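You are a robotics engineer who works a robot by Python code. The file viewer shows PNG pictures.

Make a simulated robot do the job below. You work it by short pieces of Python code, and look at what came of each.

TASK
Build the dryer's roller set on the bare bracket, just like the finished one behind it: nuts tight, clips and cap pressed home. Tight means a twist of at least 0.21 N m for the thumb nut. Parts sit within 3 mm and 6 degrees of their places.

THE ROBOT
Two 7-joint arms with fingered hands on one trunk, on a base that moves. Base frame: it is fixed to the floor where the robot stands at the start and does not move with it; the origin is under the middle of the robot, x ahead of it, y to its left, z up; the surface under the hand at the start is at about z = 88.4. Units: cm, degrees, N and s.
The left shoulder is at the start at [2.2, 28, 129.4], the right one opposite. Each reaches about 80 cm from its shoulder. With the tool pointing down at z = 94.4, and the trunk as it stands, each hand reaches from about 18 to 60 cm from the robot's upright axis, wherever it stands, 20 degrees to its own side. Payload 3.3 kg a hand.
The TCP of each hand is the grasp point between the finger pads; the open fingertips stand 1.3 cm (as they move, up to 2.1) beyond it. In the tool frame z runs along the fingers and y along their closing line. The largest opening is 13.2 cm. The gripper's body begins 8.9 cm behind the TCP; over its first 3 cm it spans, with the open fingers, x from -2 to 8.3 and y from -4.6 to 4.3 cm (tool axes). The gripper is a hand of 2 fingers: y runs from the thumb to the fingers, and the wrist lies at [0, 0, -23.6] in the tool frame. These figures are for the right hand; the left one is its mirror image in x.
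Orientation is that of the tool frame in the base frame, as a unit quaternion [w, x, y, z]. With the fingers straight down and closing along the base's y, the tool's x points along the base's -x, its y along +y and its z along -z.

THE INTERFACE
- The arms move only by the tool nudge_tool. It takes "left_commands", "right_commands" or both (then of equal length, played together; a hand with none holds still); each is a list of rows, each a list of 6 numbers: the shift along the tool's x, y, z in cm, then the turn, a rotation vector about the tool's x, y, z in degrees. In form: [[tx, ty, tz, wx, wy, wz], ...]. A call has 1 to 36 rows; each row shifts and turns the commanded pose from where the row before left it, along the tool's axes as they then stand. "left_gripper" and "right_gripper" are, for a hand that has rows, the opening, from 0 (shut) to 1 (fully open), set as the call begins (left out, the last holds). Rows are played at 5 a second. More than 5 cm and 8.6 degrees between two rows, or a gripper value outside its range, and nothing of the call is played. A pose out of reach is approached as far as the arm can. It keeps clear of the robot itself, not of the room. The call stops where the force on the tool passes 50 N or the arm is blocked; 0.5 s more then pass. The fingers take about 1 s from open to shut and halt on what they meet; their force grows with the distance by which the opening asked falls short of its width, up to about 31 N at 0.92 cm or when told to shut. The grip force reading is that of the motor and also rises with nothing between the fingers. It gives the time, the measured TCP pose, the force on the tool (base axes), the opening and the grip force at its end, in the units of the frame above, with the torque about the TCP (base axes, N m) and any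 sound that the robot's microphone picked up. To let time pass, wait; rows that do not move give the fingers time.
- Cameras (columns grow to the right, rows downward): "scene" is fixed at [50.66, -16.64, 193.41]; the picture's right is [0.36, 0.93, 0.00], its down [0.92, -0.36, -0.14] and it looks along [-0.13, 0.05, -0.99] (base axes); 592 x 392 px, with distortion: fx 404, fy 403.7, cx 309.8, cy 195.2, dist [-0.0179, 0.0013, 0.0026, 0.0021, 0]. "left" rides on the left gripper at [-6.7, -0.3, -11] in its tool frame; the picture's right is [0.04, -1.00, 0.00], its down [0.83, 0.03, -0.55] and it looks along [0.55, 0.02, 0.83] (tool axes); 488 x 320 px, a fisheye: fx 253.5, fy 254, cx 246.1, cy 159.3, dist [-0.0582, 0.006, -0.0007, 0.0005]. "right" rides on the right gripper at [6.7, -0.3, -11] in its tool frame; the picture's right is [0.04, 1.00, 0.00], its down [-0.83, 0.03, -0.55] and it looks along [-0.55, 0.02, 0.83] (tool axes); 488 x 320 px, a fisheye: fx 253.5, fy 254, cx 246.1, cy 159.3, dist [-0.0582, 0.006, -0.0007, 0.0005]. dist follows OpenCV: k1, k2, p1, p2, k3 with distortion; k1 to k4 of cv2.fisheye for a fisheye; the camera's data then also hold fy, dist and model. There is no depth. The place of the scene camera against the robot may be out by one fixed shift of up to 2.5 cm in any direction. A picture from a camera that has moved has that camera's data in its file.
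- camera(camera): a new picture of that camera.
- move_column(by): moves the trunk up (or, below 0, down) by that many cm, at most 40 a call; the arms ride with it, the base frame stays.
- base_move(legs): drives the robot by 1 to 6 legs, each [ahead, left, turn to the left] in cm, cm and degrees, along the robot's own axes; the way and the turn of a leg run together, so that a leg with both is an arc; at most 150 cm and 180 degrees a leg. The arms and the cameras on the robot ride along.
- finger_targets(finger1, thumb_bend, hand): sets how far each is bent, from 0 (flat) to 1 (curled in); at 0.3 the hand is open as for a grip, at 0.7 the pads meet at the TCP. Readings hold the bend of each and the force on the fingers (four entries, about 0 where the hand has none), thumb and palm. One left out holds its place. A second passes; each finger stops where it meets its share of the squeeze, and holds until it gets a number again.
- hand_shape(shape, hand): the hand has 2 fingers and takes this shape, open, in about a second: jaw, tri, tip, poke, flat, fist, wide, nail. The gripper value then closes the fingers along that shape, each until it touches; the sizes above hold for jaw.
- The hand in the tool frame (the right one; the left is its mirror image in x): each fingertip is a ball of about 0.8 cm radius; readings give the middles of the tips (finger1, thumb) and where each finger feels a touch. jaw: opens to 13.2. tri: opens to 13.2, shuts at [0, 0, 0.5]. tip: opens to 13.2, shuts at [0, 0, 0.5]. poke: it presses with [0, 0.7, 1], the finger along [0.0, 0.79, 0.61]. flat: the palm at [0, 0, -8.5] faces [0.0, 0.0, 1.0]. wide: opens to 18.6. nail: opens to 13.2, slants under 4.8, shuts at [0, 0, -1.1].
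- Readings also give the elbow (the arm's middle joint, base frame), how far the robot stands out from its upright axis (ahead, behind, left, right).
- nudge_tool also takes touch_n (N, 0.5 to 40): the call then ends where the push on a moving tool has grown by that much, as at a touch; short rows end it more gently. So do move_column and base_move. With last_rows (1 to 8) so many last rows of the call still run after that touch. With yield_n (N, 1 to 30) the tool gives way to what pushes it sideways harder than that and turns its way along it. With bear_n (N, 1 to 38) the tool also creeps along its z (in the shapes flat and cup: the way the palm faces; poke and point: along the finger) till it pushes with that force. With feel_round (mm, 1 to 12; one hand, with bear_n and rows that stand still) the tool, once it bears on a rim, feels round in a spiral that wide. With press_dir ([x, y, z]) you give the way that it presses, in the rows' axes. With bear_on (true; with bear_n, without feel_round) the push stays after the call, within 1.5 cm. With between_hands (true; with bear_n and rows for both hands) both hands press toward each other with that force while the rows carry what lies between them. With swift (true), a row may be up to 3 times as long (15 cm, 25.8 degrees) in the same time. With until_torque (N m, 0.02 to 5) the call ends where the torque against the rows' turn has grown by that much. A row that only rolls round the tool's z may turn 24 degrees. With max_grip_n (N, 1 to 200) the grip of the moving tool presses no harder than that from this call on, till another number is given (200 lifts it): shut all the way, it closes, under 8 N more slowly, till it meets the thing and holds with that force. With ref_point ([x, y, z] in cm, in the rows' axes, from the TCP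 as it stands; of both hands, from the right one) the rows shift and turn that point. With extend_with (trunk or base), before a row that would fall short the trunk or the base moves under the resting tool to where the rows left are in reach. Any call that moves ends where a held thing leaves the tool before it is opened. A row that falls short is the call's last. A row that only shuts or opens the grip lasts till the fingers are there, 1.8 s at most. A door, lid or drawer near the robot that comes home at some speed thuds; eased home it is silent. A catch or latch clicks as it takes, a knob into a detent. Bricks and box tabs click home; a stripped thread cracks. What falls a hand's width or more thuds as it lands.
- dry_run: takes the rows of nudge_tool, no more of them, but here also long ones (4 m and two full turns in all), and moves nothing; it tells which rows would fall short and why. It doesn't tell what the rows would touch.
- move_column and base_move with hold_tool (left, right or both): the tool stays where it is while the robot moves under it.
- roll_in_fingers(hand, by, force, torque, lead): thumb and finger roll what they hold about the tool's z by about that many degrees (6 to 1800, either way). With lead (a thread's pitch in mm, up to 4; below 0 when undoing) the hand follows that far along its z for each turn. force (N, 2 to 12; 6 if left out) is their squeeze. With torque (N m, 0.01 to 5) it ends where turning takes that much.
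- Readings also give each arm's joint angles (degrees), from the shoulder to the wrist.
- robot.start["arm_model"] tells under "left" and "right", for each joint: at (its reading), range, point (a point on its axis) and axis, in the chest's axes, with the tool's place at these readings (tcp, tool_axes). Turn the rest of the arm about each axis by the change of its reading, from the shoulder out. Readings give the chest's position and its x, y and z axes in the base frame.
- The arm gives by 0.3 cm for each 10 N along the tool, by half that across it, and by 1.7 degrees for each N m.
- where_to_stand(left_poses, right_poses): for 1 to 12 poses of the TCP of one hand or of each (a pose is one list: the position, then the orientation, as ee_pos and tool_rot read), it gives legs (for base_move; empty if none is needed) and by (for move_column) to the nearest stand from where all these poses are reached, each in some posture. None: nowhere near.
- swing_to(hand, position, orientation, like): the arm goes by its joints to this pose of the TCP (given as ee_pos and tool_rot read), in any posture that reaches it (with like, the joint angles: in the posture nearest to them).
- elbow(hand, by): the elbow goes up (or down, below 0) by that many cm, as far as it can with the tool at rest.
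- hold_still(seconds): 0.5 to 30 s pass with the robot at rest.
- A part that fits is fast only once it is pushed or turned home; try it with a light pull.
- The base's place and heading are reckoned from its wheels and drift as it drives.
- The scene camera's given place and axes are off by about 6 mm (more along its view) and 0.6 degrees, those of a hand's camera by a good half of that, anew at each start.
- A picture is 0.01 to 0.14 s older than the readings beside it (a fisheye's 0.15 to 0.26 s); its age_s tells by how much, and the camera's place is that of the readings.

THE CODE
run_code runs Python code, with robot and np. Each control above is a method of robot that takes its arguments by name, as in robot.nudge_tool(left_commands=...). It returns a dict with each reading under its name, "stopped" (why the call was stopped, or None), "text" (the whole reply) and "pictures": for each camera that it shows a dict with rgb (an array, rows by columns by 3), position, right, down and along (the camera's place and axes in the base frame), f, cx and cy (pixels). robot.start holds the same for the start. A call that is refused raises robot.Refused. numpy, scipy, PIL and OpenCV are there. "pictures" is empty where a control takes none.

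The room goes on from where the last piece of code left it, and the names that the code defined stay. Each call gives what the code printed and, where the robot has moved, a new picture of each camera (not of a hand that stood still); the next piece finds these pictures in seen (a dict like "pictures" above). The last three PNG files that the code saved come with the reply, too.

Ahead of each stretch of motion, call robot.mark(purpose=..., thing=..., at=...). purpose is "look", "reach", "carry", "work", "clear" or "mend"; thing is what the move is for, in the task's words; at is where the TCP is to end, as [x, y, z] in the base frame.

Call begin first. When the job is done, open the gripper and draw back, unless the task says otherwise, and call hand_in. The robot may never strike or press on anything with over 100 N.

Request:
begin()

```text
The code runs in /workdir/runs/start0.
time: 0.0
left_ee_pos: [36.54, 18.46, 124.2]
left_tool_rot: [-0.001, -0.001, 1.0, 0.0]
left_force: [0.3, -0.2, 0.4]
left_wrist_torque: [-0.03, -0.01, 0.0]
left_width: 13.18
left_grasp_force: 0.0
left_shape: jaw
left_bend: [0.3, 0.3]
left_finger forces: [0.1, 0.0, 0.1, 0.0, 0.1, 0.1]
left_fingertips: [[0.0, 7.38, 0.55], [-0.06, -7.44, 0.46]]
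left_joint angles: [146.1, 14.7, -118.1, 92.6, -78.9, 52.4, -110.7]
left_elbow: [19.68, 33.08, 152.4]
right_ee_pos: [36.66, -18.35, 122.29]
right_tool_rot: [0.0, 0.0, 1.0, 0.0]
right_force: [-1.4, -0.6, 0.0]
right_wrist_torque: [-0.03, 0.0, 0.0]
right_width: 13.16
right_grasp_force: 0.1
right_shape: jaw
right_bend: [0.3, 0.3]
right_finger forces: [0.1, 0.0, 0.1, 0.0, 0.0, 0.1]
right_fingertips: [[-0.03, 7.39, 0.53], [0.05, -7.35, 0.45]]
right_joint angles: [139.9, 17.4, -110.7, 94.5, -83.7, 46.0, 71.0]
right_elbow: [21.34, -34.12, 150.54]
trunk travel left (down, up): [-57.5, 18.6]
robot x, y, heading: [-0.11, 0.17, -0.2]
stands out: [45.7, 28.0, 39.8, 40.8]
chest position: [0.59, -0.03, 129.2]
chest axes: [[0.9999, 0.0, -0.0108], [0.0, 1.0, 0.0001], [0.0108, -0.0001, 0.9999]]
at 0 s; pictures: scene, right, left
```

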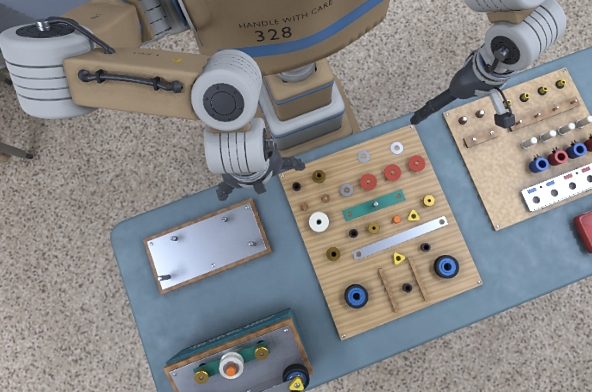

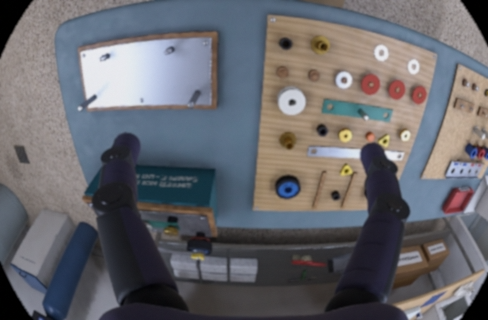

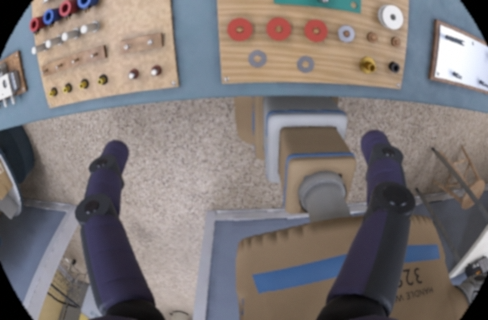

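```python
import numpy as np, cv2, json, os
from PIL import Image
print(robot.start.keys())
for k,v in robot.start.items():
    if k not in ('pictures','text'): print(k,v)
P=robot.start['pictures']
for k,v in P.items():
    print(k,{a:(b if a!='rgb' else b.shape) for a,b in v.items()})
def save(p,name,box=None,s=3):
    im=p['rgb'] if isinstance(p,dict) else p
    if box: im=im[box[1]:box[3],box[0]:box[2]]
    im=cv2.resize(np.ascontiguousarray(im),None,fx=s,fy=s,interpolation=cv2.INTER_CUBIC)
    Image.fromarray(im).save(name)
save(P['scene'],'a.png',(270,110,500,350),5)
save(P['scene'],'b.png',(120,180,340,392),5)
save(P['right'],'c.png',None,3)
print([x for x in dir(robot) if not x.startswith('_')])
```

```text
dict_keys(['stopped', 'text', 'time', 'left_ee_pos', 'left_tool_rot', 'left_force', 'left_wrist_torque', 'left_width', 'left_grasp_force', 'left_shape', 'left_bend', 'left_finger forces', 'left_fingertips', 'left_joint angles', 'left_elbow', 'right_ee_pos', 'right_tool_rot', 'right_force', 'right_wrist_torque', 'right_width', 'right_grasp_force', 'right_shape', 'right_bend', 'right_finger forces', 'right_fingertips', 'right_joint angles', 'right_elbow', 'trunk travel left (down, up)', 'robot x, y, heading', 'stands out', 'chest position', 'chest axes', 'pictures', 'arm_model'])
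stopped None
time 0.0
left_ee_pos [36.54, 18.46, 124.2]
left_tool_rot [-0.001, -0.001, 1.0, 0.0]
left_force [0.3, -0.2, 0.4]
left_wrist_torque [-0.03, -0.01, 0.0]
left_width 13.18
left_grasp_force 0.0
left_shape jaw
left_bend [0.3, 0.3]
left_finger forces [0.1, 0.0, 0.1, 0.0, 0.1, 0.1]
left_fingertips [[0.0, 7.38, 0.55], [-0.06, -7.44, 0.46]]
left_joint angles [146.1, 14.7, -118.1, 92.6, -78.9, 52.4, -110.7]
left_elbow [19.68, 33.08, 152.4]
right_ee_pos [36.66, -18.35, 122.29]
right_tool_rot [0.0, 0.0, 1.0, 0.0]
right_force [-1.4, -0.6, 0.0]
right_wrist_torque [-0.03, 0.0, 0.0]
right_width 13.16
right_grasp_force 0.1
right_shape jaw
right_bend [0.3, 0.3]
right_finger forces [0.1, 0.0, 0.1, 0.0, 0.0, 0.1]
right_fingertips [[-0.03, 7.39, 0.53], [0.05, -7.35, 0.45]]
right_joint angles [139.9, 17.4, -110.7, 94.5, -83.7, 46.0, 71.0]
right_elbow [21.34, -34.12, 150.54]
trunk travel left (down, up) [-57.5, 18.6]
robot x, y, heading [-0.11, 0.17, -0.2]
stands out [45.7, 28.0, 39.8, 40.8]
chest position [0.59, -0.03, 129.2]
chest axes [[0.9999, 0.0, -0.0108], [0.0, 1.0, 0.0001], [0.0108, -0.0001, 0.9999]]
arm_model {'left': {'at': [146.09, 14.75, -118.08, 92.6, -78.93, 52.44, -110.71], 'range': [[-66.0, 170.0], [-23.0, 147.0], [-147.0, 147.0], [2.0, 144.0], [-84.0, 84.0], [-115.0, 115.0], [-172.0, 172.0]], 'point': [[1.56, 21.42, 0.09], [1.56, 28.03, 0.09], [6.25, 30.25, 7.12], [18.65, 33.03, 23.31], [29.96, 16.53, 23.38], [35.27, 18.52, 19.13], [35.34, 18.52, 13.63]], 'axis': [[0.0, -1.0, 0.0001], [-0.8318, 0.0, 0.5551], [-0.5368, -0.2546, -0.8044], [0.6674, 0.4551, -0.5894], [-0.5596, -0.2157, -0.8002], [-0.354, 0.9352, -0.0045], [-0.0132, -0.0002, 0.9999]], 'slides': [False, False, False, False, False, False, False], 'tcp': [35.58, 18.52, -4.5], 'tool_axes': [[-0.9999, -0.0004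, -0.0132], [-0.0004, 1.0, 0.0002], [0.0132, 0.0002, -0.9999]]}, 'right': {'at': [139.86, 17.36, -110.66, 94.54, -83.7, 46.01, 70.97], 'range': [[-66.0, 170.0], [-23.0, 147.0], [-147.0, 147.0], [2.0, 144.0], [-84.0, 84.0], [-115.0, 115.0], [-172.0, 172.0]], 'point': [[1.56, -21.41, 0.09], [1.56, -28.01, 0.1], [6.91, -30.62, 6.49], [20.68, -34.18, 21.37], [30.43, -16.72, 22.04], [35.31, -18.38, 17.19], [35.38, -18.38, 11.69]], 'axis': [[0.0, -1.0, 0.0001], [0.7666, 0.0, -0.6421], [0.6128, -0.2984, 0.7317], [-0.6497, 0.3368, 0.6815], [0.6465, -0.2268, 0.7284], [0.3262, 0.9453, 0.0049], [0.014, 0.0004, -0.9999]], 'slides': [False, False, False, False, False, False, False], 'tcp': [35.64, -18.37, -6.45], 'tool_axes': [[-0.9999, 0.0001, -0.014], [0.0001, 1.0, 0.0004], [0.014, 0.0004, -0.9999]]}}
scene {'position': array([ 50.66, -16.64, 193.41]), 'right': array([0.3614, 0.9324, 0.    ]), 'down': array([ 0.9228, -0.3577, -0.143 ]), 'along': array([-0.1333,  0.0517, -0.9897]), 'f': 404.0, 'cx': 309.8, 'cy': 195.2, 'fy': 403.7, 'dist': array([-0.0179,  0.0013,  0.0026,  0.0021,  0.    ]), 'model': 'radial', 'age_s': 0.114, 'rgb': (392, 592, 3)}
right {'position': array([ 29.75, -18.86, 133.28]), 'right': array([-0.0415,  0.9992, -0.0014]), 'down': array([0.8328, 0.0354, 0.5524]), 'along': array([ 0.5519,  0.0218, -0.8336]), 'f': 253.5, 'cx': 246.1, 'cy': 159.3, 'fy': 254.0, 'dist': array([-0.0582,  0.006 , -0.0007,  0.0005]), 'model': 'fisheye', 'age_s': 0.189, 'rgb': (320, 488, 3)}
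left {'position': array([ 43.18,  18.17, 135.5 ]), 'right': array([-0.0405, -0.9992, -0.0018]), 'down': array([-0.8325,  0.0327,  0.553 ]), 'along': array([-0.5526,  0.0239, -0.8332]), 'f': 253.5, 'cx': 246.1, 'cy': 159.3, 'fy': 254.0, 'dist': array([-0.0582,  0.006 , -0.0007,  0.0005]), 'model': 'fisheye', 'age_s': 0.202, 'rgb': (320, 488, 3)}
['Refused', 'start']
at 0 s; pictures: a.png, b.png, c.png
```

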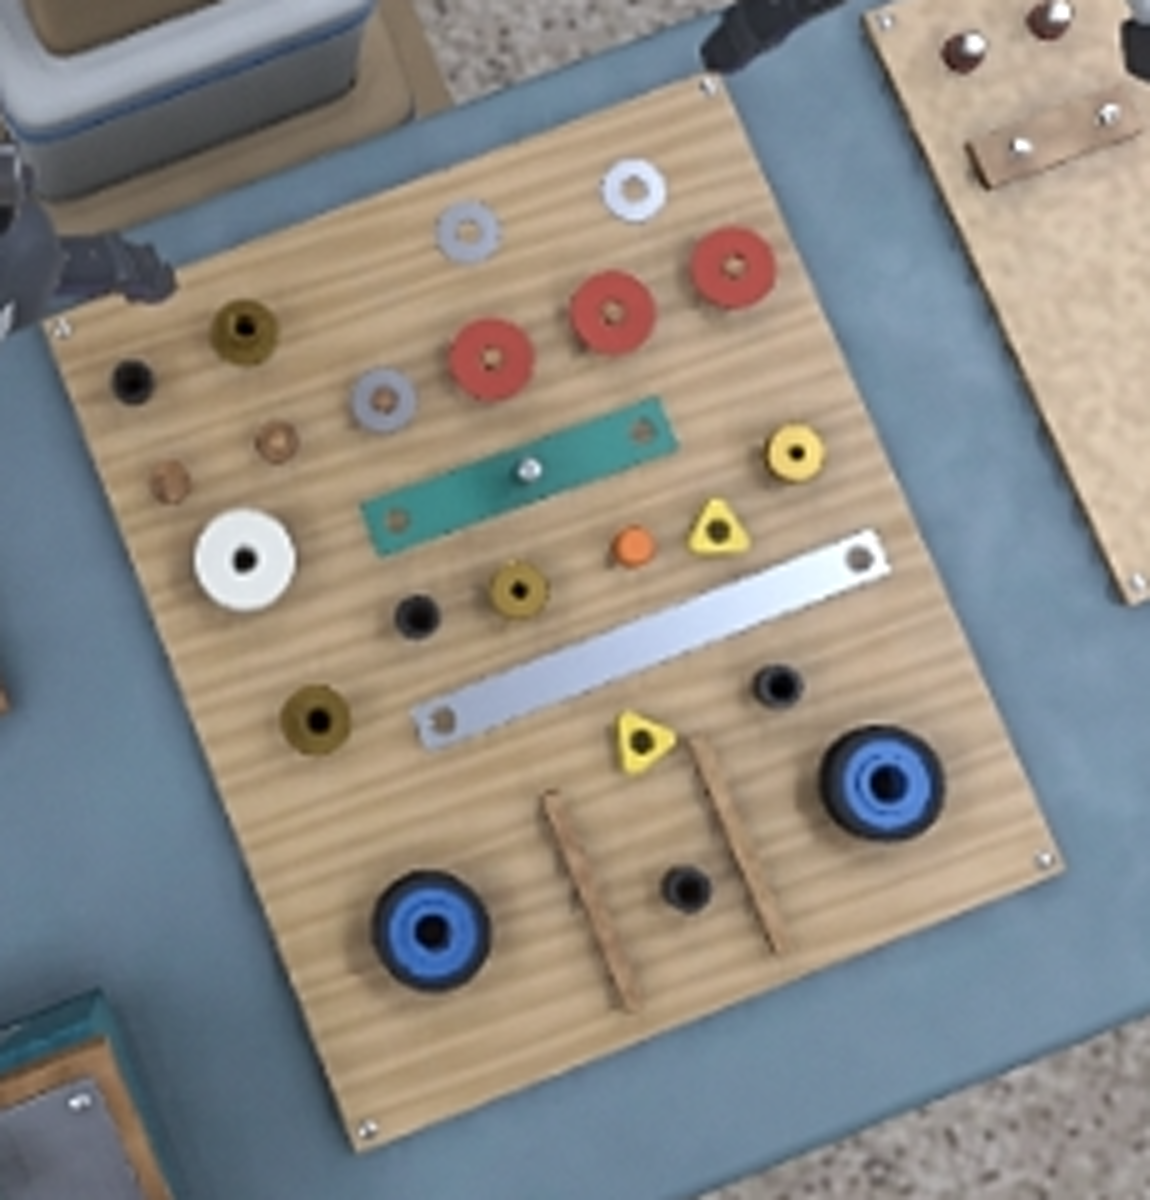

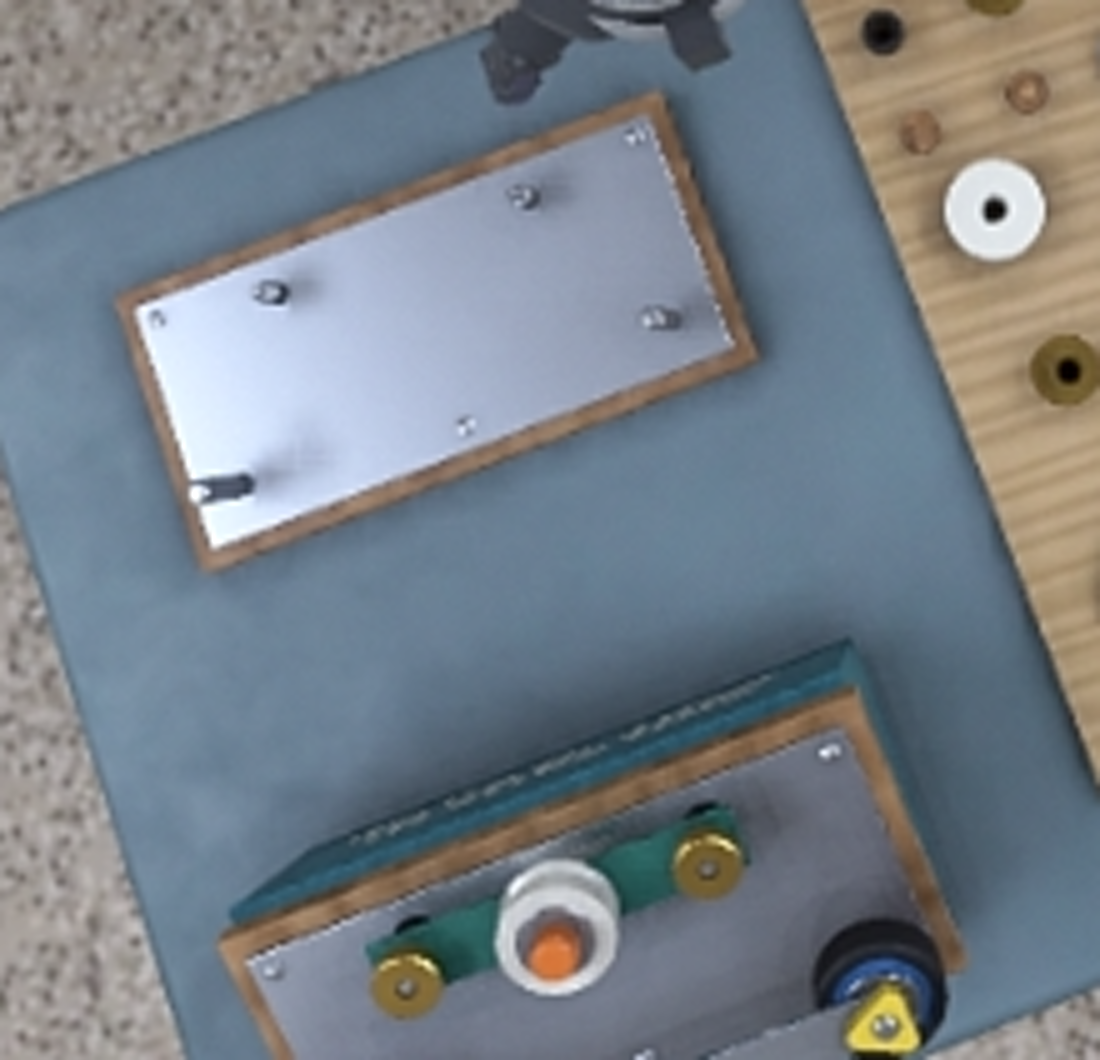

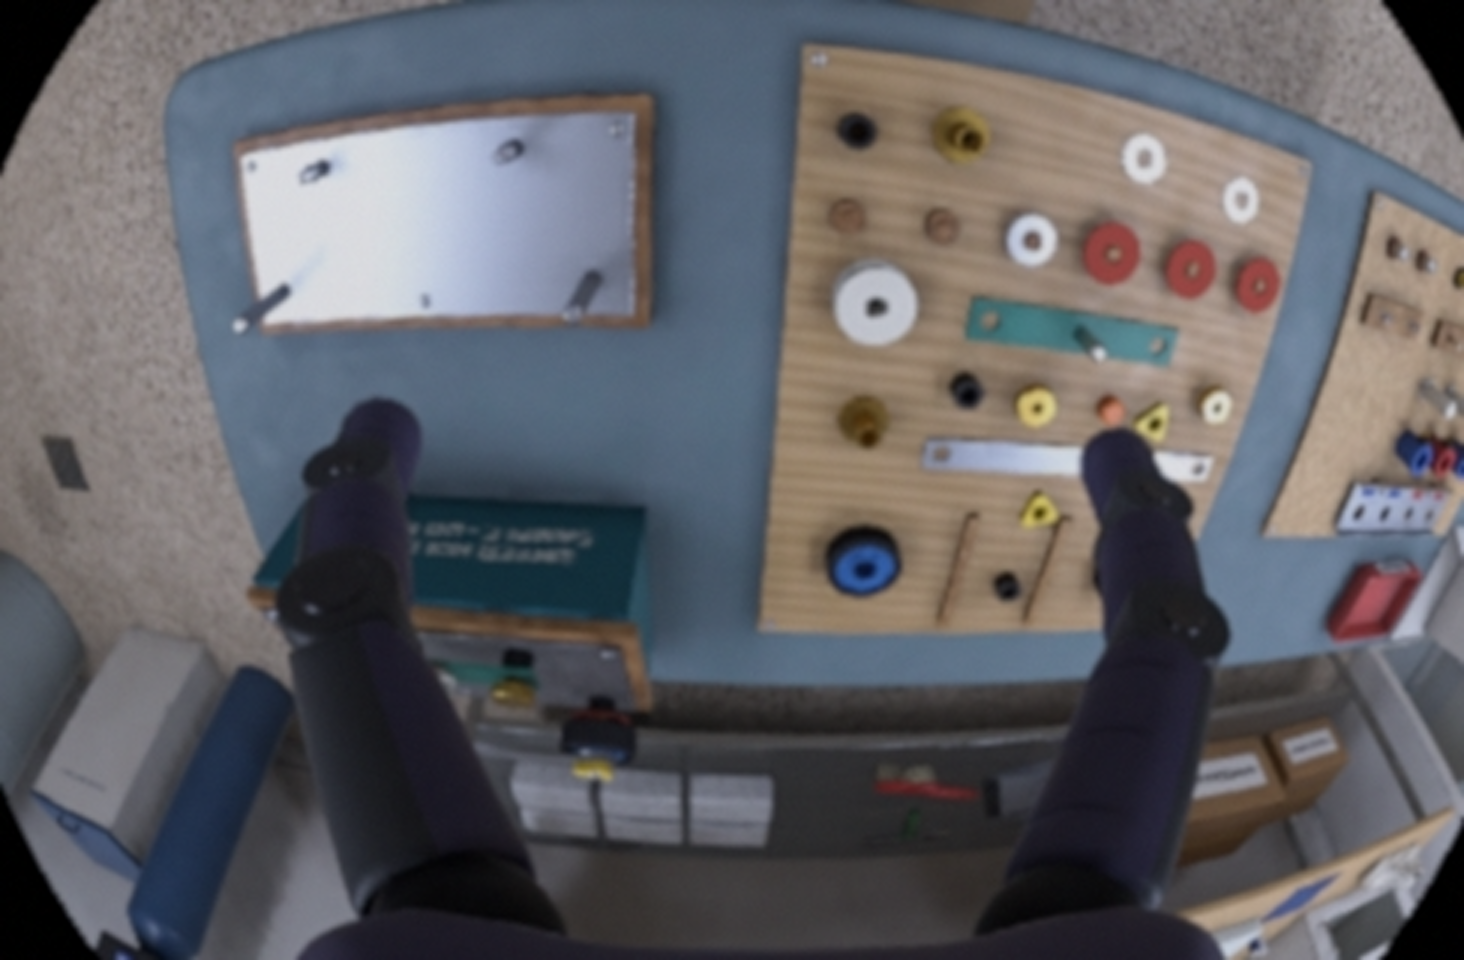

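```python
from scipy.spatial.transform import Rotation as Rot
from scipy.optimize import least_squares
import pickle
def Kmat(p): return np.array([[p['f'],0,p['cx']],[0,p['fy'],p['cy']],[0,0,1.]])
def Rc(p): 
    M=np.array([p['right'],p['down'],p['along']],float)
    u,s,vt=np.linalg.svd(M); return u@vt
def proj(p,X):
    X=np.atleast_2d(np.array(X,float)); c=(X-np.array(p['position']))@Rc(p).T
    if p['model']=='fisheye':
        r=np.hypot(c[:,0],c[:,1])+1e-12; th=np.arctan2(r,c[:,2]); k=p['dist']
        td=th*(1+k[0]*th**2+k[1]*th**4+k[2]*th**6+k[3]*th**8)
        return np.stack([p['f']*td*c[:,0]/r+p['cx'],p['fy']*td*c[:,1]/r+p['cy']],1)
    x=c[:,0]/c[:,2];y=c[:,1]/c[:,2];r2=x*x+y*y;k1,k2,p1,p2,k3=p['dist']
    d=1+k1*r2+k2*r2**2+k3*r2**3
    xd=x*d+2*p1*x*y+p2*(r2+2*x*x); yd=y*d+p1*(r2+2*y*y)+2*p2*x*y
    return np.stack([p['f']*xd+p['cx'],p['fy']*yd+p['cy']],1)
def ray(p,uv):
    uv=np.array(uv,float).reshape(-1,2)
    if p['model']=='fisheye':
        x=(uv[:,0]-p['cx'])/p['f'];y=(uv[:,1]-p['cy'])/p['fy'];td=np.hypot(x,y)+1e-12;th=td.copy();k=p['dist']
        for i in range(30): th=td/(1+k[0]*th**2+k[1]*th**4+k[2]*th**6+k[3]*th**8)
        c=np.stack([np.sin(th)*x/td,np.sin(th)*y/td,np.cos(th)],1)
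    else:
        n=cv2.undistortPoints(uv.reshape(-1,1,2),Kmat(p),np.array(p['dist'])).reshape(-1,2)
        c=np.c_[n,np.ones(len(n))]; c/=np.linalg.norm(c,axis=1)[:,None]
    return c@Rc(p)
def onz(p,uv,z):
    d=ray(p,uv);o=np.array(p['position']);return o+d*((z-o[2])/d[:,2])[:,None]
def tri(obs):
    A=np.zeros((3,3));b=np.zeros(3)
    for p,uv in obs:
        d=ray(p,uv)[0];M=np.eye(3)-np.outer(d,d);A+=M;b+=M@np.array(p['position'])
    X=np.linalg.solve(A,b)
    return X,[np.round(proj(p,X)[0]-np.array(uv),1) for p,uv in obs]
def avg(cam,n=6):
    ims=[]
    for i in range(n):
        p=robot.camera(camera=cam)['pictures'][cam]; ims.append(p['rgb'].astype(float))
    p=dict(p);p['rgb']=np.clip(np.mean(ims,0),0,255).astype(np.uint8);return p
def ortho(p,x0,x1,y0,y1,z,s=20,name=None,grid=1):
    # picture: up = +x, left = +y
    xs=x1-(np.arange(int((x1-x0)*s))+.5)/s; ys=y1-(np.arange(int((y1-y0)*s))+.5)/s
    X,Y=np.meshgrid(xs,ys,indexing='ij'); uv=proj(p,np.c_[X.ravel(),Y.ravel(),np.full(X.size,z)])
    im=cv2.remap(p['rgb'],uv[:,0].reshape(X.shape).astype('f4'),uv[:,1].reshape(X.shape).astype('f4'),cv2.INTER_CUBIC)
    if grid:
        for x in np.arange(np.ceil(x0/grid)*grid,x1,grid):
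            r=int(round((x1-x)*s));cv2.line(im,(0,r),(8,r),(255,255,0),1);cv2.putText(im,'%g'%x,(10,r+4),0,.4,(255,255,0),1)
        for y in np.arange(np.ceil(y0/grid)*grid,y1,grid):
            c=int(round((y1-y)*s));cv2.line(im,(c,0),(c,8),(255,255,0),1);cv2.putText(im,'%g'%y,(c-10,22),0,.4,(255,255,0),1)
    if name: Image.fromarray(im).save(name)
    return im
S0=avg('scene');R0=avg('right');L0=avg('left')
ortho(S0,15,85,-60,30,89,15,'a.png',5)
ortho(R0,15,85,-60,30,89,15,'b.png',5)
r=robot.camera(camera='right');print(r['text'])
```

```text
taken
at 0 s; pictures: a.png, b.png
```

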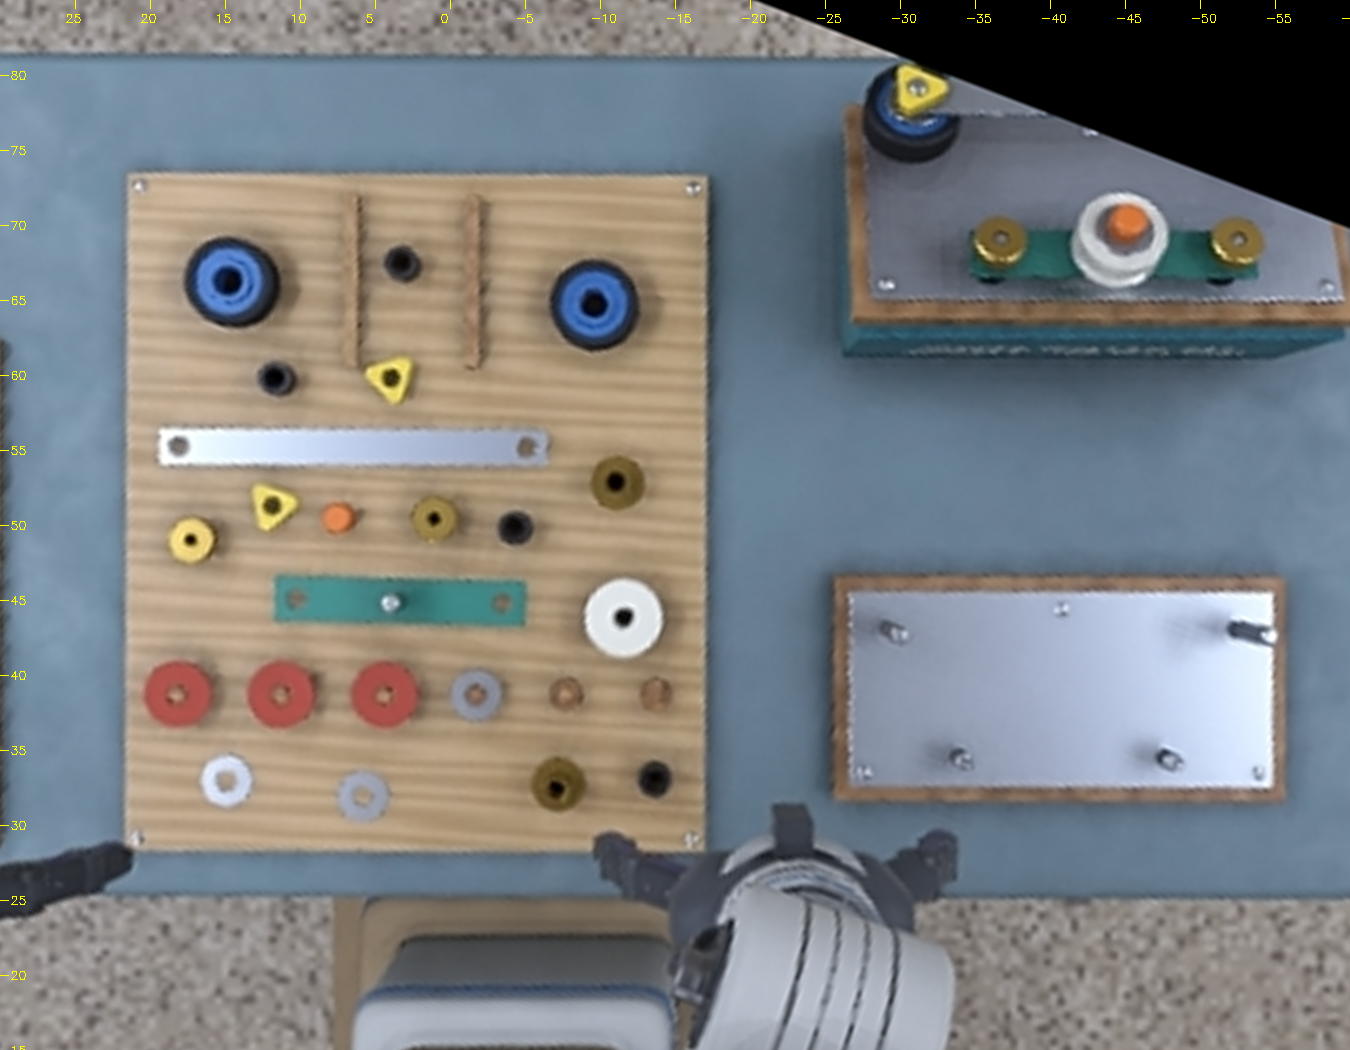

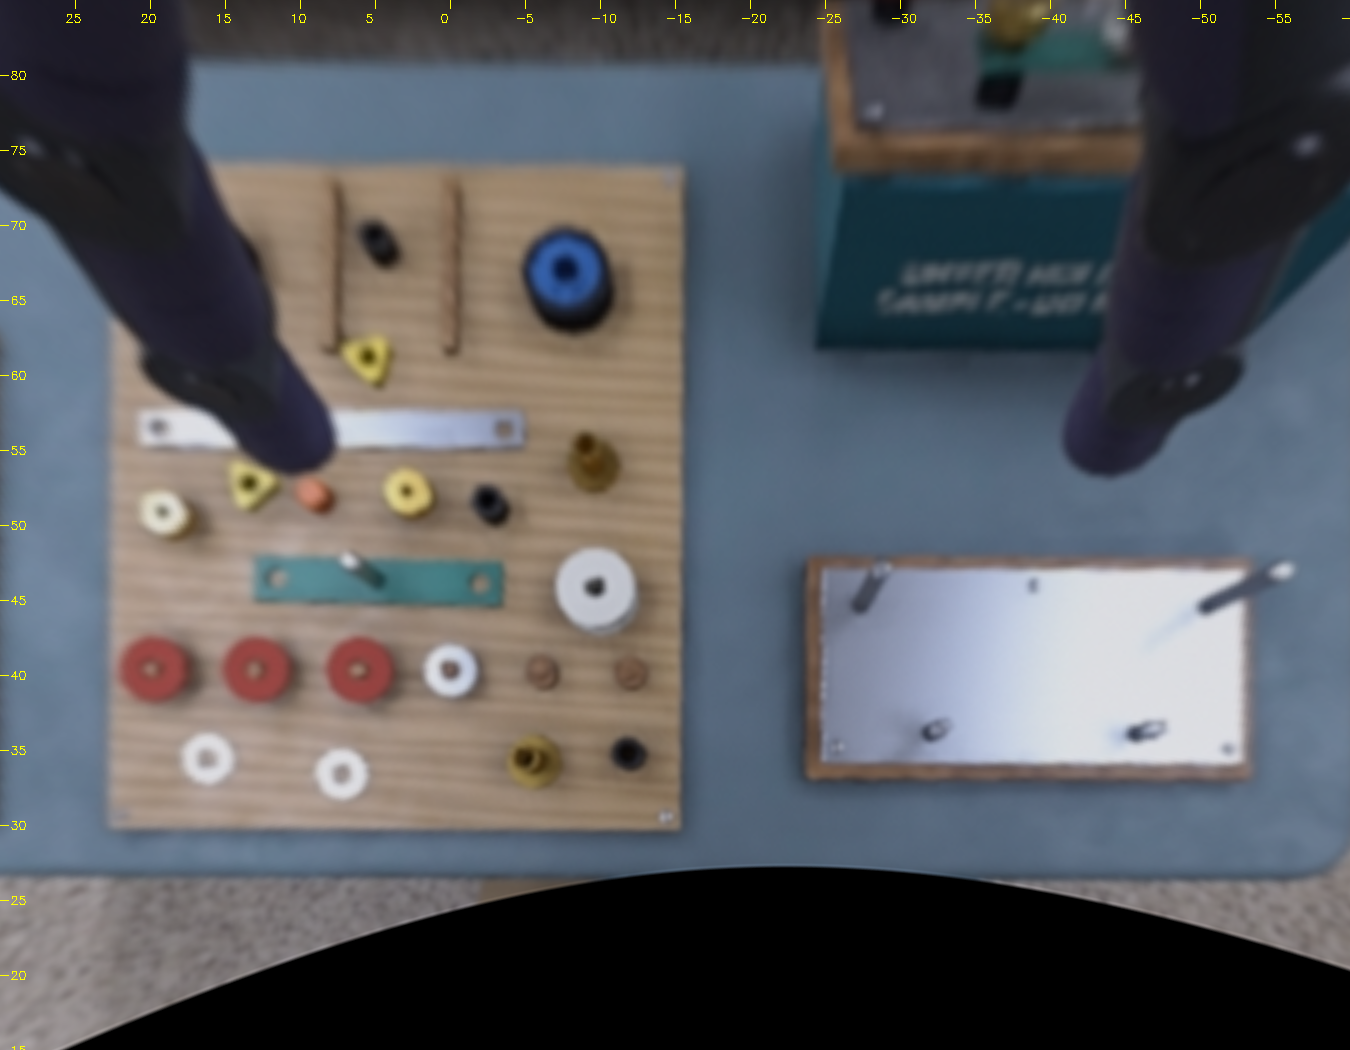

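```python
import time
ST=dict(robot.start)
LOG=[]
def upd(r):
    for k,v in r.items():
        if k not in('pictures',): ST[k]=v
    LOG.append({k:v for k,v in r.items() if k!='pictures'})
    return r
def q2R(q): return Rot.from_quat([q[1],q[2],q[3],q[0]]).as_matrix()
def R2q(R): q=Rot.from_matrix(R).as_quat(); return [float(q[3]),float(q[0]),float(q[1]),float(q[2])]
RD=np.diag([-1.,1,-1])
def ori(yaw=0,pitch=0,roll=0):
    # yaw about base z; pitch>0 tips the fingers forward; roll>0 tips the fingers to the left
    return Rot.from_euler('z',yaw,degrees=True).as_matrix()@Rot.from_euler('y',-pitch,degrees=True).as_matrix()@Rot.from_euler('x',roll,degrees=True).as_matrix()@RD
def pose(h='right'): return np.array(ST[h+'_ee_pos'],float),q2R(ST[h+'_tool_rot'])
def mkrows(wps,h='right',v=4.0,w=7.5,start=None,ease=True,blend=True):
    p0,R0_=start if start is not None else pose(h)
    Ps=[p0];Rs=[R0_]
    for p,R in wps:
        Ps.append(np.array(p,float)); Rs.append(Rs[-1] if R is None else R)
    L=[max(np.linalg.norm(Ps[i+1]-Ps[i])/v,np.degrees(Rot.from_matrix(Rs[i].T@Rs[i+1]).magnitude())/w,1e-6) for i in range(len(Ps)-1)]
    C=np.r_[0,np.cumsum(L)];T=C[-1]
    if ease and T>1.5:
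        n=int(np.ceil(T+1.0)); wt=np.ones(n); wt[0]=.5;wt[-1]=.5
    else:
        n=max(1,int(np.ceil(T-1e-6))); wt=np.ones(n)
    s=np.cumsum(wt)/wt.sum()*T
    rows=[];pc,Rc_=p0,R0_
    for t in s:
        i=min(np.searchsorted(C,t,side='right')-1,len(L)-1);a=min(1,(t-C[i])/L[i])
        p=Ps[i]+(Ps[i+1]-Ps[i])*a;R=Rs[i]@Rot.from_rotvec(Rot.from_matrix(Rs[i].T@Rs[i+1]).as_rotvec()*a).as_matrix()
        rows.append([float(x) for x in np.r_[Rc_.T@(p-pc),np.degrees(Rot.from_matrix(Rc_.T@R).as_rotvec())]]);pc,Rc_=p,R
    return rows
def show(r,h='right'):
    p,R=pose(h)
    print('t',r.get('time'),'stop:',r.get('stopped'),'| pos',p,'z-axis',np.round(R[:,2],3),'yaw %.1f'%np.degrees(np.arctan2(-R[0,1],R[1,1])),'F',r.get(h+'_force'),'T',r.get(h+'_wrist_torque'),'w',r.get(h+'_width'),'gf',r.get(h+'_grasp_force'))
    for l in r['text'].split('\n'):
        if not any(l.startswith(k) for k in('time','left_','right_','trunk travel','robot x','stands out','chest')) and l.strip(): print('   >',l)
def go(wps,h='right',g=None,v=4.0,w=7.5,ease=True,extra=0,**kw):
    rows=mkrows(wps,h,v,w,ease=ease)+[[0]*6]*extra
    a={h+'_commands':rows}
    if g is not None: a[h+'_gripper']=float(g)
    r=upd(robot.nudge_tool(**a,**kw));show(r,h);return r
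def dry(wps,h='right',start=None):
    r=robot.dry_run(**{h+'_commands':mkrows(wps,h,start=start)});print(r['text'])
def ps(p,R): return [float(x) for x in p]+R2q(R)
dry([([50,-36,116],ori(0,45))])
dry([([50,-36,116],ori(0,45)),([56,-36,110],ori(0,65))])
for pts in ([[66,-8,91]],[[67,16,91]],[[45,-50,92],[36,-32,92]],[[66,-8,91],[45,-50,92],[40,20,90]],[[67,16,91],[45,-28,96]],[[67,16,91],[45,-50,96]],[[57,8,90],[45,-50,96],[40,20,90],[34,-12,90]]):
    print(pts,robot.where_to_stand(right_poses=[ps(p,ori()) for p in pts])['text'])
```

```text
every row is in reach
right fingertips at the last pose, as now bent (base frame): [[50.1, -28.6, 115.7], [50.1, -43.4, 115.7]]
every row is in reach
right fingertips at the last pose, as now bent (base frame): [[56.2, -28.6, 109.9], [56.2, -43.4, 109.9]]
[[66, -8, 91]] legs: [[7.5, 0.0, 0.0], [0.0, 0.0, 30.0]]
by: -10.0
[[67, 16, 91]] legs: [[7.5, 7.5, 0.0], [0.0, 0.0, 60.0]]
by: 0.0
[[45, -50, 92], [36, -32, 92]] legs: [[7.5, 0.0, 0.0]]
by: 0.0
[[66, -8, 91], [45, -50, 92], [40, 20, 90]] legs: [[7.5, 7.5, 0.0], [0.0, 0.0, 30.0]]
by: 0.0
[[67, 16, 91], [45, -28, 96]] legs: [[7.5, 7.5, 0.0], [0.0, 0.0, 60.0]]
by: 0.0
[[67, 16, 91], [45, -50, 96]] legs: [[7.5, 0.0, 0.0], [0.0, 0.0, 60.0]]
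by: -10.0
[[57, 8, 90], [45, -50, 96], [40, 20, 90], [34, -12, 90]] legs: [[7.5, 0.0, 0.0], [0.0, 0.0, 60.0]]
by: 10.0
at 0 s; pictures: scene
```

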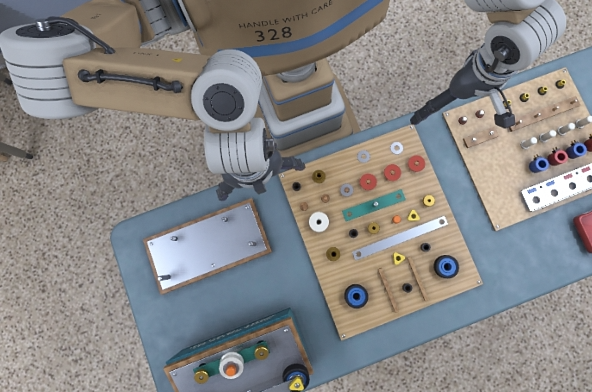

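```python
PIC={'S0':S0,'R0':R0,'L0':L0}
def snap(name,cam='right',n=5):
    p=avg(cam,n); p['tcp']=pose(cam if cam!='scene' else 'right'); PIC[name]=p; return p
robot.mark(purpose='look',thing='the finished roller set',at=[62,-39,111])
go([([47,-36,116],ori(0,15))],extra=1)
p=snap('R1');save(p,'a.png',None,3)
go([([62,-39,111],ori(0,52))],extra=1)
p=snap('R2');save(p,'b.png',None,3)
```

```text
t 2.6 stop: None | pos [ 46.77 -35.94 116.03] z-axis [ 0.256 -0.002 -0.967] yaw 0.1 F [0.0, -0.7, 0.3] T [0.02, -0.03, -0.01] w 13.16 gf 0.1
   > right joints allow a turn about the tool's z of: [120.0, -220.0]
t 4.3 stop: None | pos [ 62.01 -39.12 111.09] z-axis [ 0.79  -0.003 -0.613] yaw -0.2 F [-0.1, -0.4, 0.5] T [0.01, -0.02, 0.02] w 13.16 gf 0.1
   > right joints allow a turn about the tool's z of: [150.0, -210.0]
at 4 s; pictures: scene, right, a.png, b.png
```

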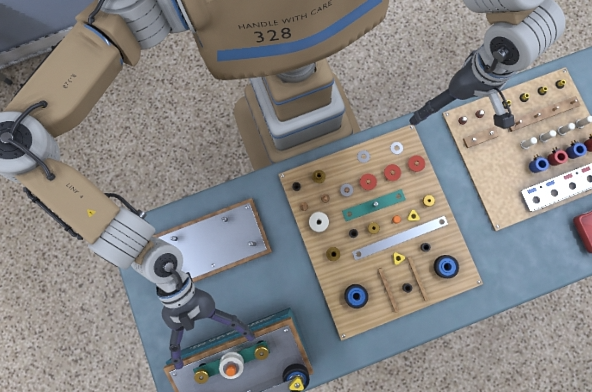

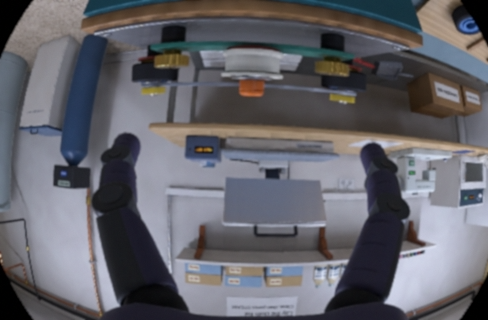

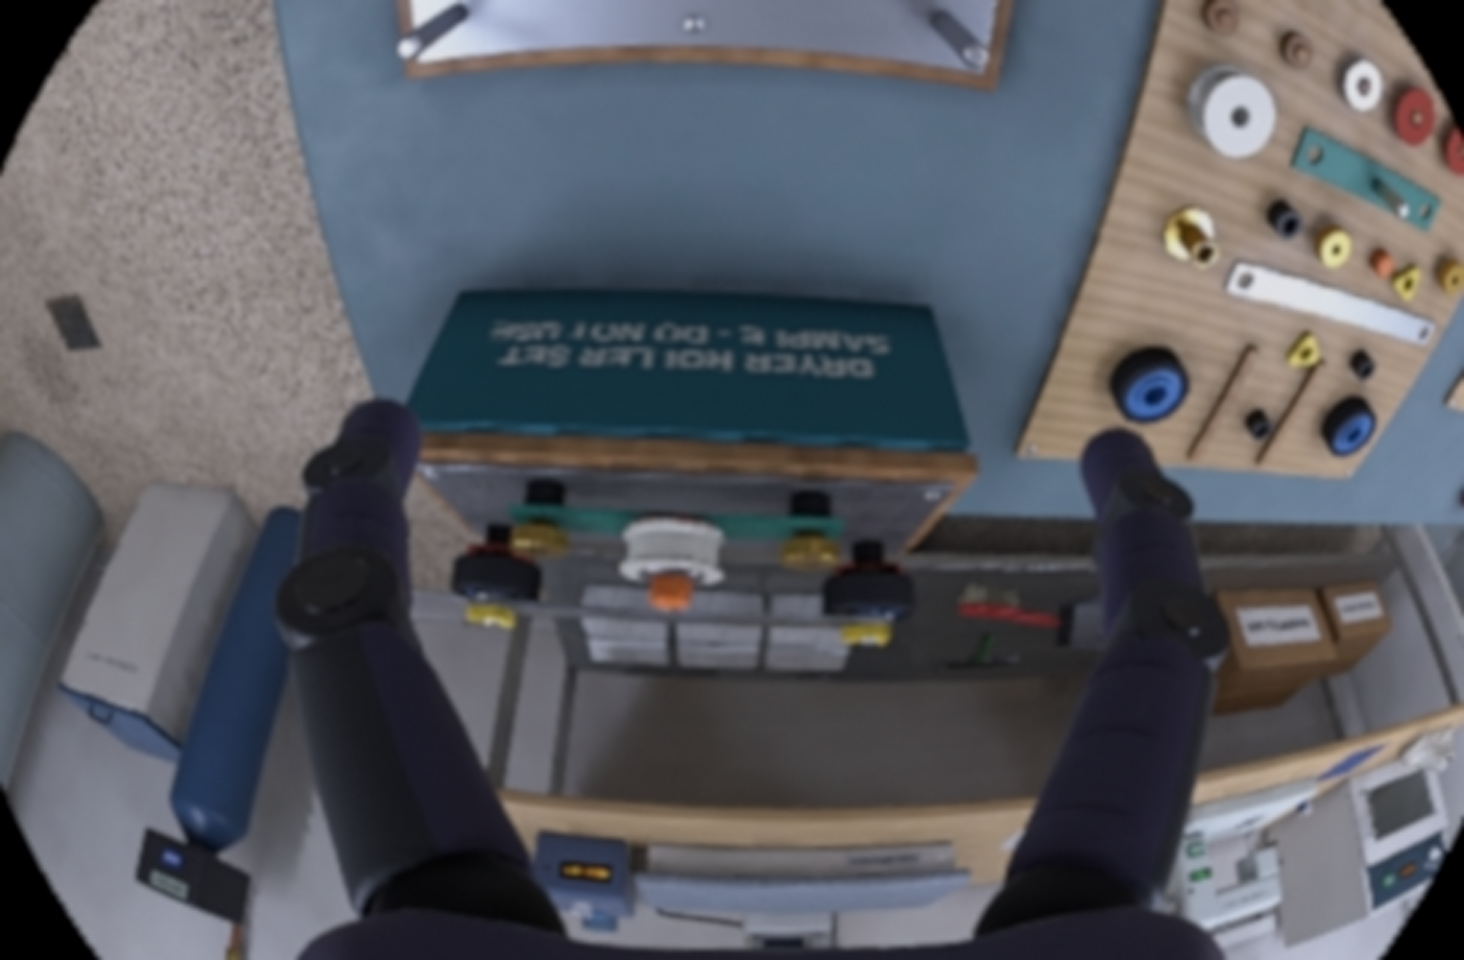

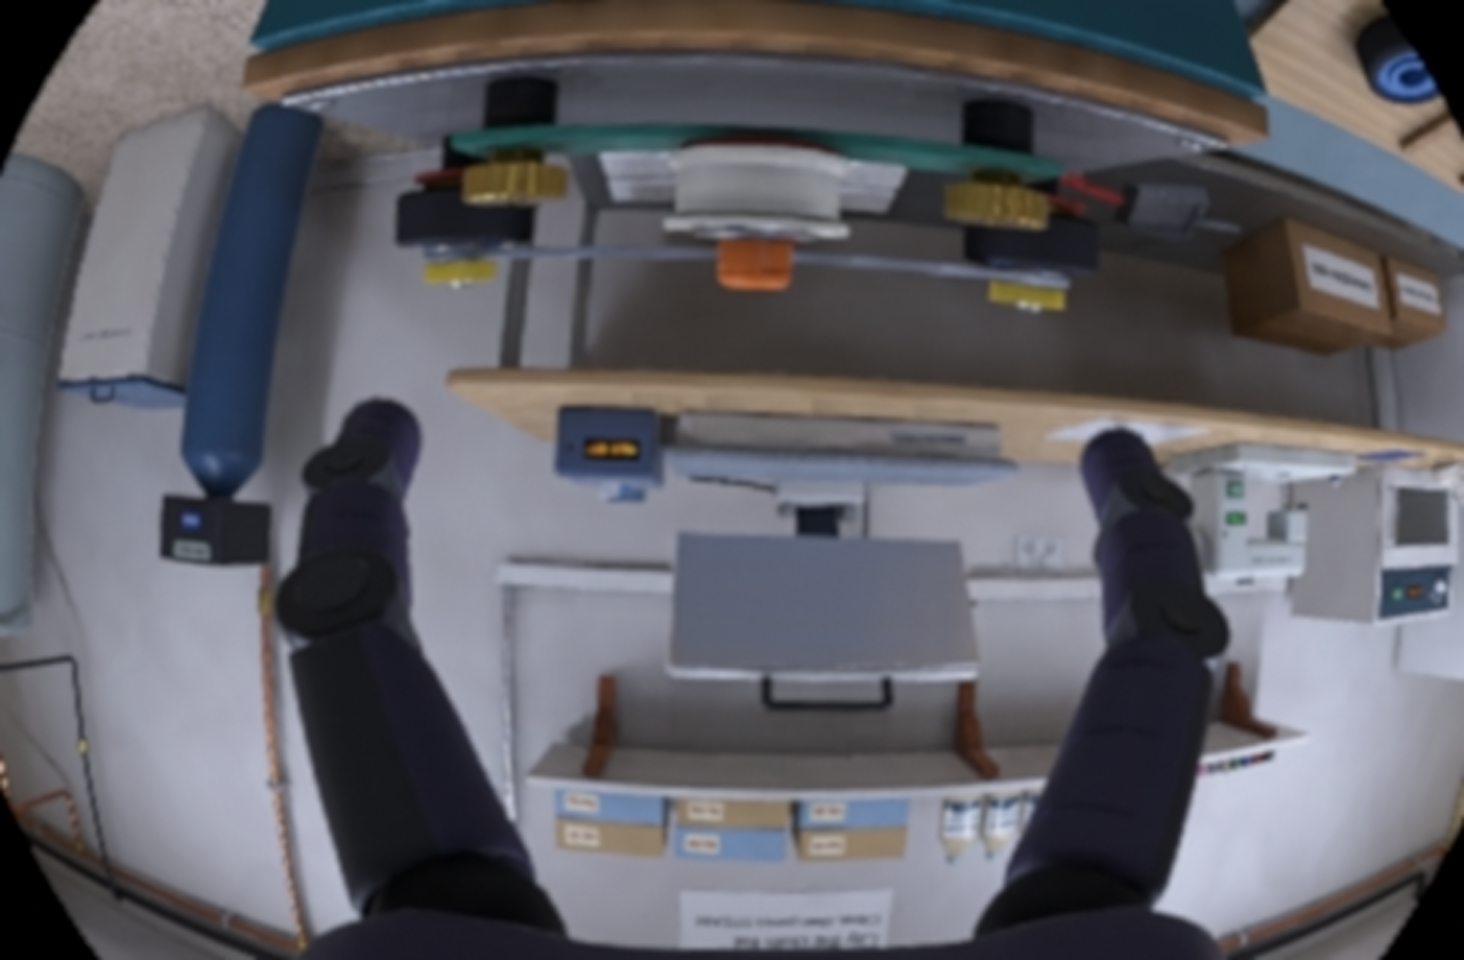

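```python
def view(p,X,half=6,N=900,name=None,aspect=1.0,gamma=1.0,sharp=0,ret=False):
    # upright pinhole view centred on X; half = half width in cm at X
    o=np.array(p['position']);X=np.array(X,float);a=X-o;D=np.linalg.norm(a);a/=D
    up=np.array([0,0,1.]) if abs(a[2])<0.85 else np.array([1.,0,0])
    r=np.cross(a,up);r/=np.linalg.norm(r);d=np.cross(a,r)
    H=int(N*aspect);u=(np.arange(N)-N/2+.5)/(N/2)*half;v=(np.arange(H)-H/2+.5)/(N/2)*half
    U,V=np.meshgrid(u,v);Q=X+U.reshape(-1,1)*r+V.reshape(-1,1)*d;uv=proj(p,Q)
    src=p['rgb'].astype('f4')
    if sharp: src=src+sharp*(src-cv2.GaussianBlur(src,(0,0),1.2))
    im=cv2.remap(src,uv[:,0].reshape(H,N).astype('f4'),uv[:,1].reshape(H,N).astype('f4'),cv2.INTER_LANCZOS4)
    im=(np.clip(im/255,0,1)**gamma*255).astype(np.uint8)
    if name: Image.fromarray(im).save(name)
    if ret: return im,uv.reshape(H,N,2)
    return im
p=snap('R2',n=16)
view(p,[68,-39,104],15,1500,'a.png',.45,.7,1.2)
view(PIC['R1'],[68,-39,104],18,1500,'b.png',.45,.7,1.2)
S1=snap('S1','scene',10)
save(S1,'c.png',(180,320,330,392),9)
```

```text
at 4 s; pictures: a.png, b.png, c.png
```

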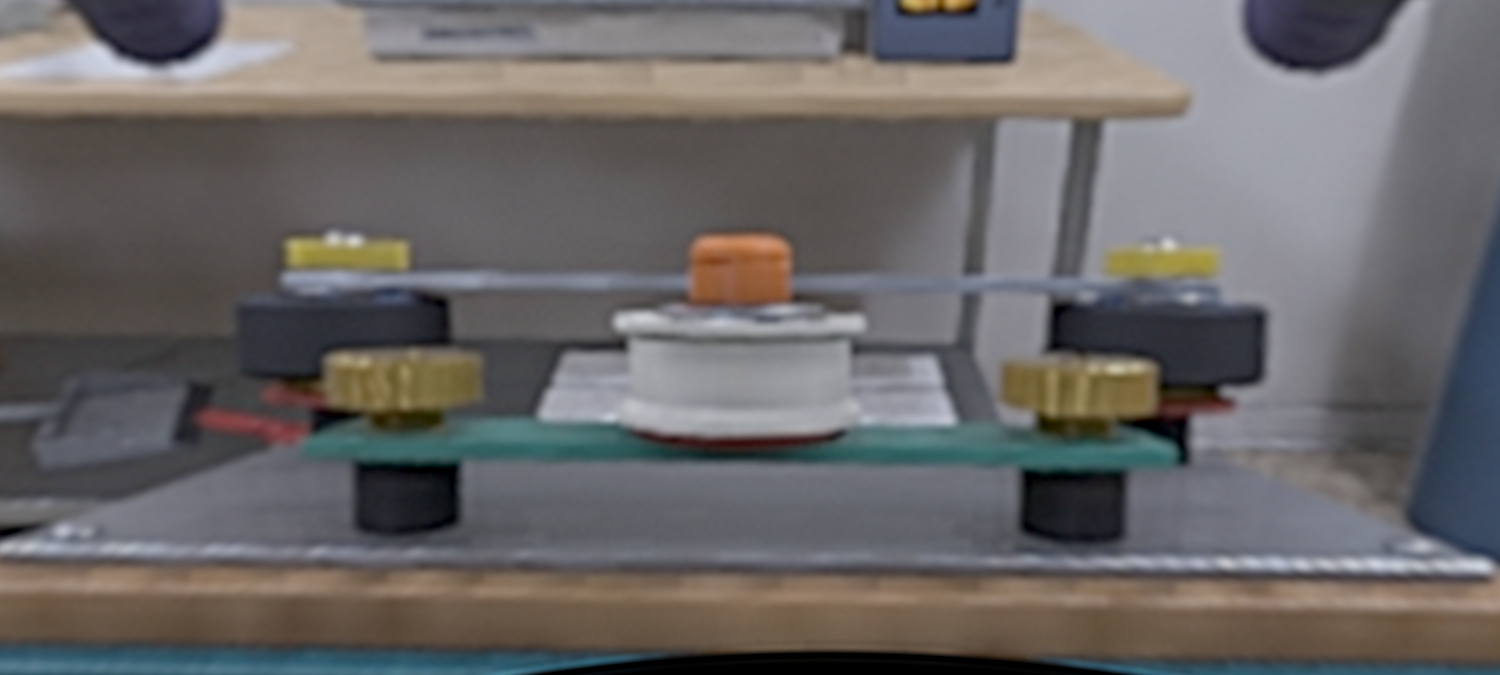

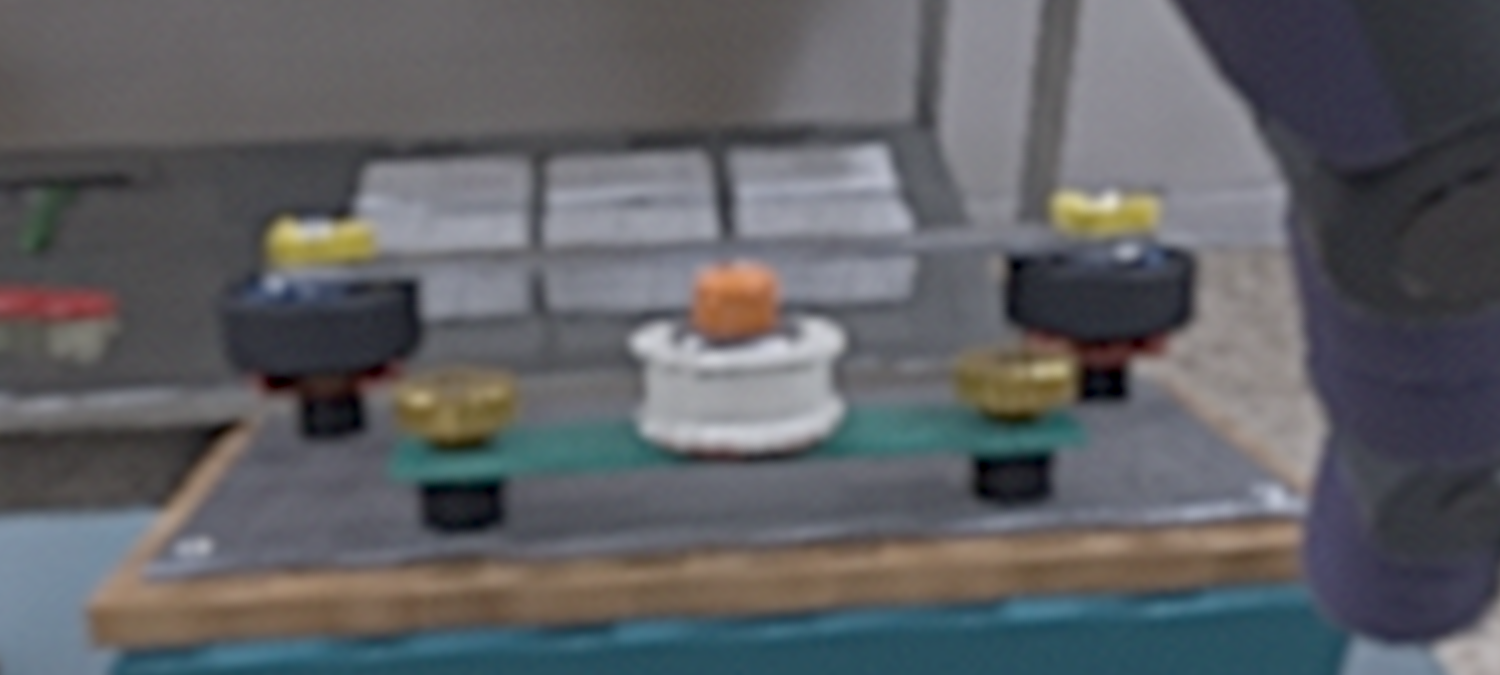

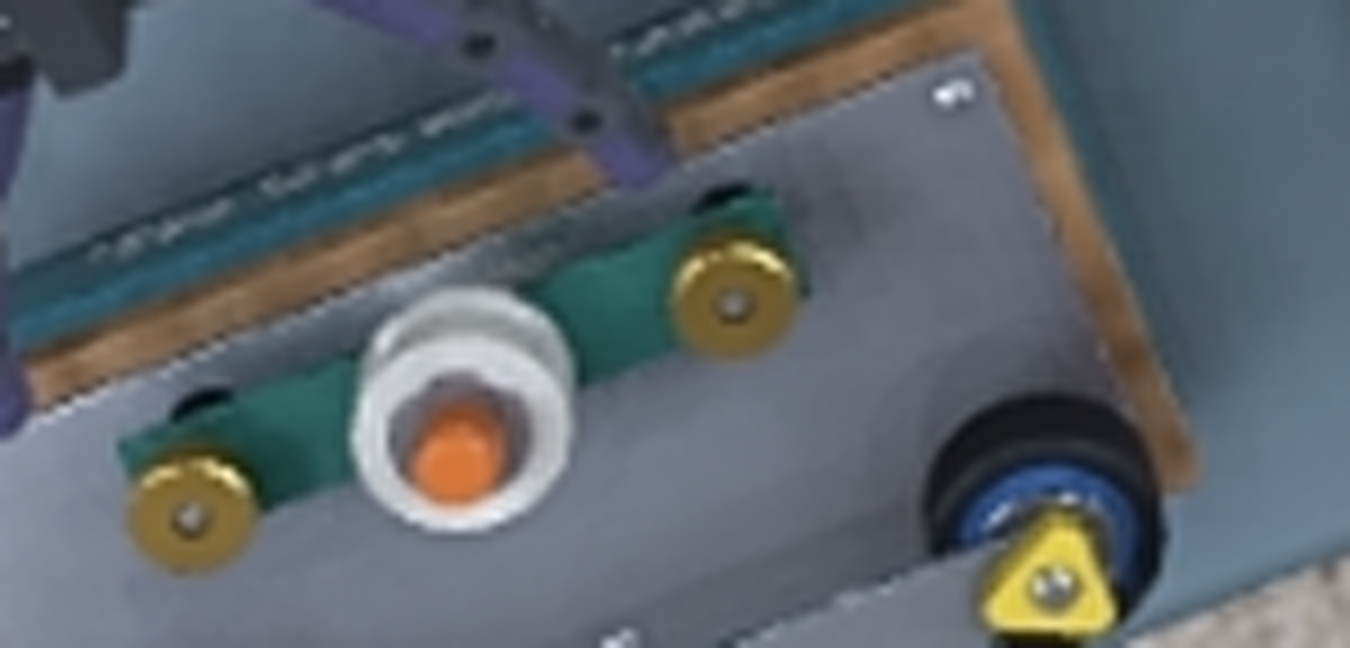

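```python
a=view(PIC['R2'],[75,-27.5,105],5,700,None,.9,.6,1.5);b=view(PIC['R2'],[75,-50.5,105],5,700,None,.9,.6,1.5)
c=view(PIC['R1'],[75,-27.5,105],5,700,None,.9,.6,1.5);d=view(PIC['R1'],[75,-50.5,105],5,700,None,.9,.6,1.5)
Image.fromarray(np.vstack([np.hstack([a,b]),np.hstack([c,d])])).save('a.png')
save(L0,'b.png',None,3)
save(S1,'c.png',(150,0,450,200),5)
```

```text
at 4 s; pictures: a.png, b.png, c.png
```

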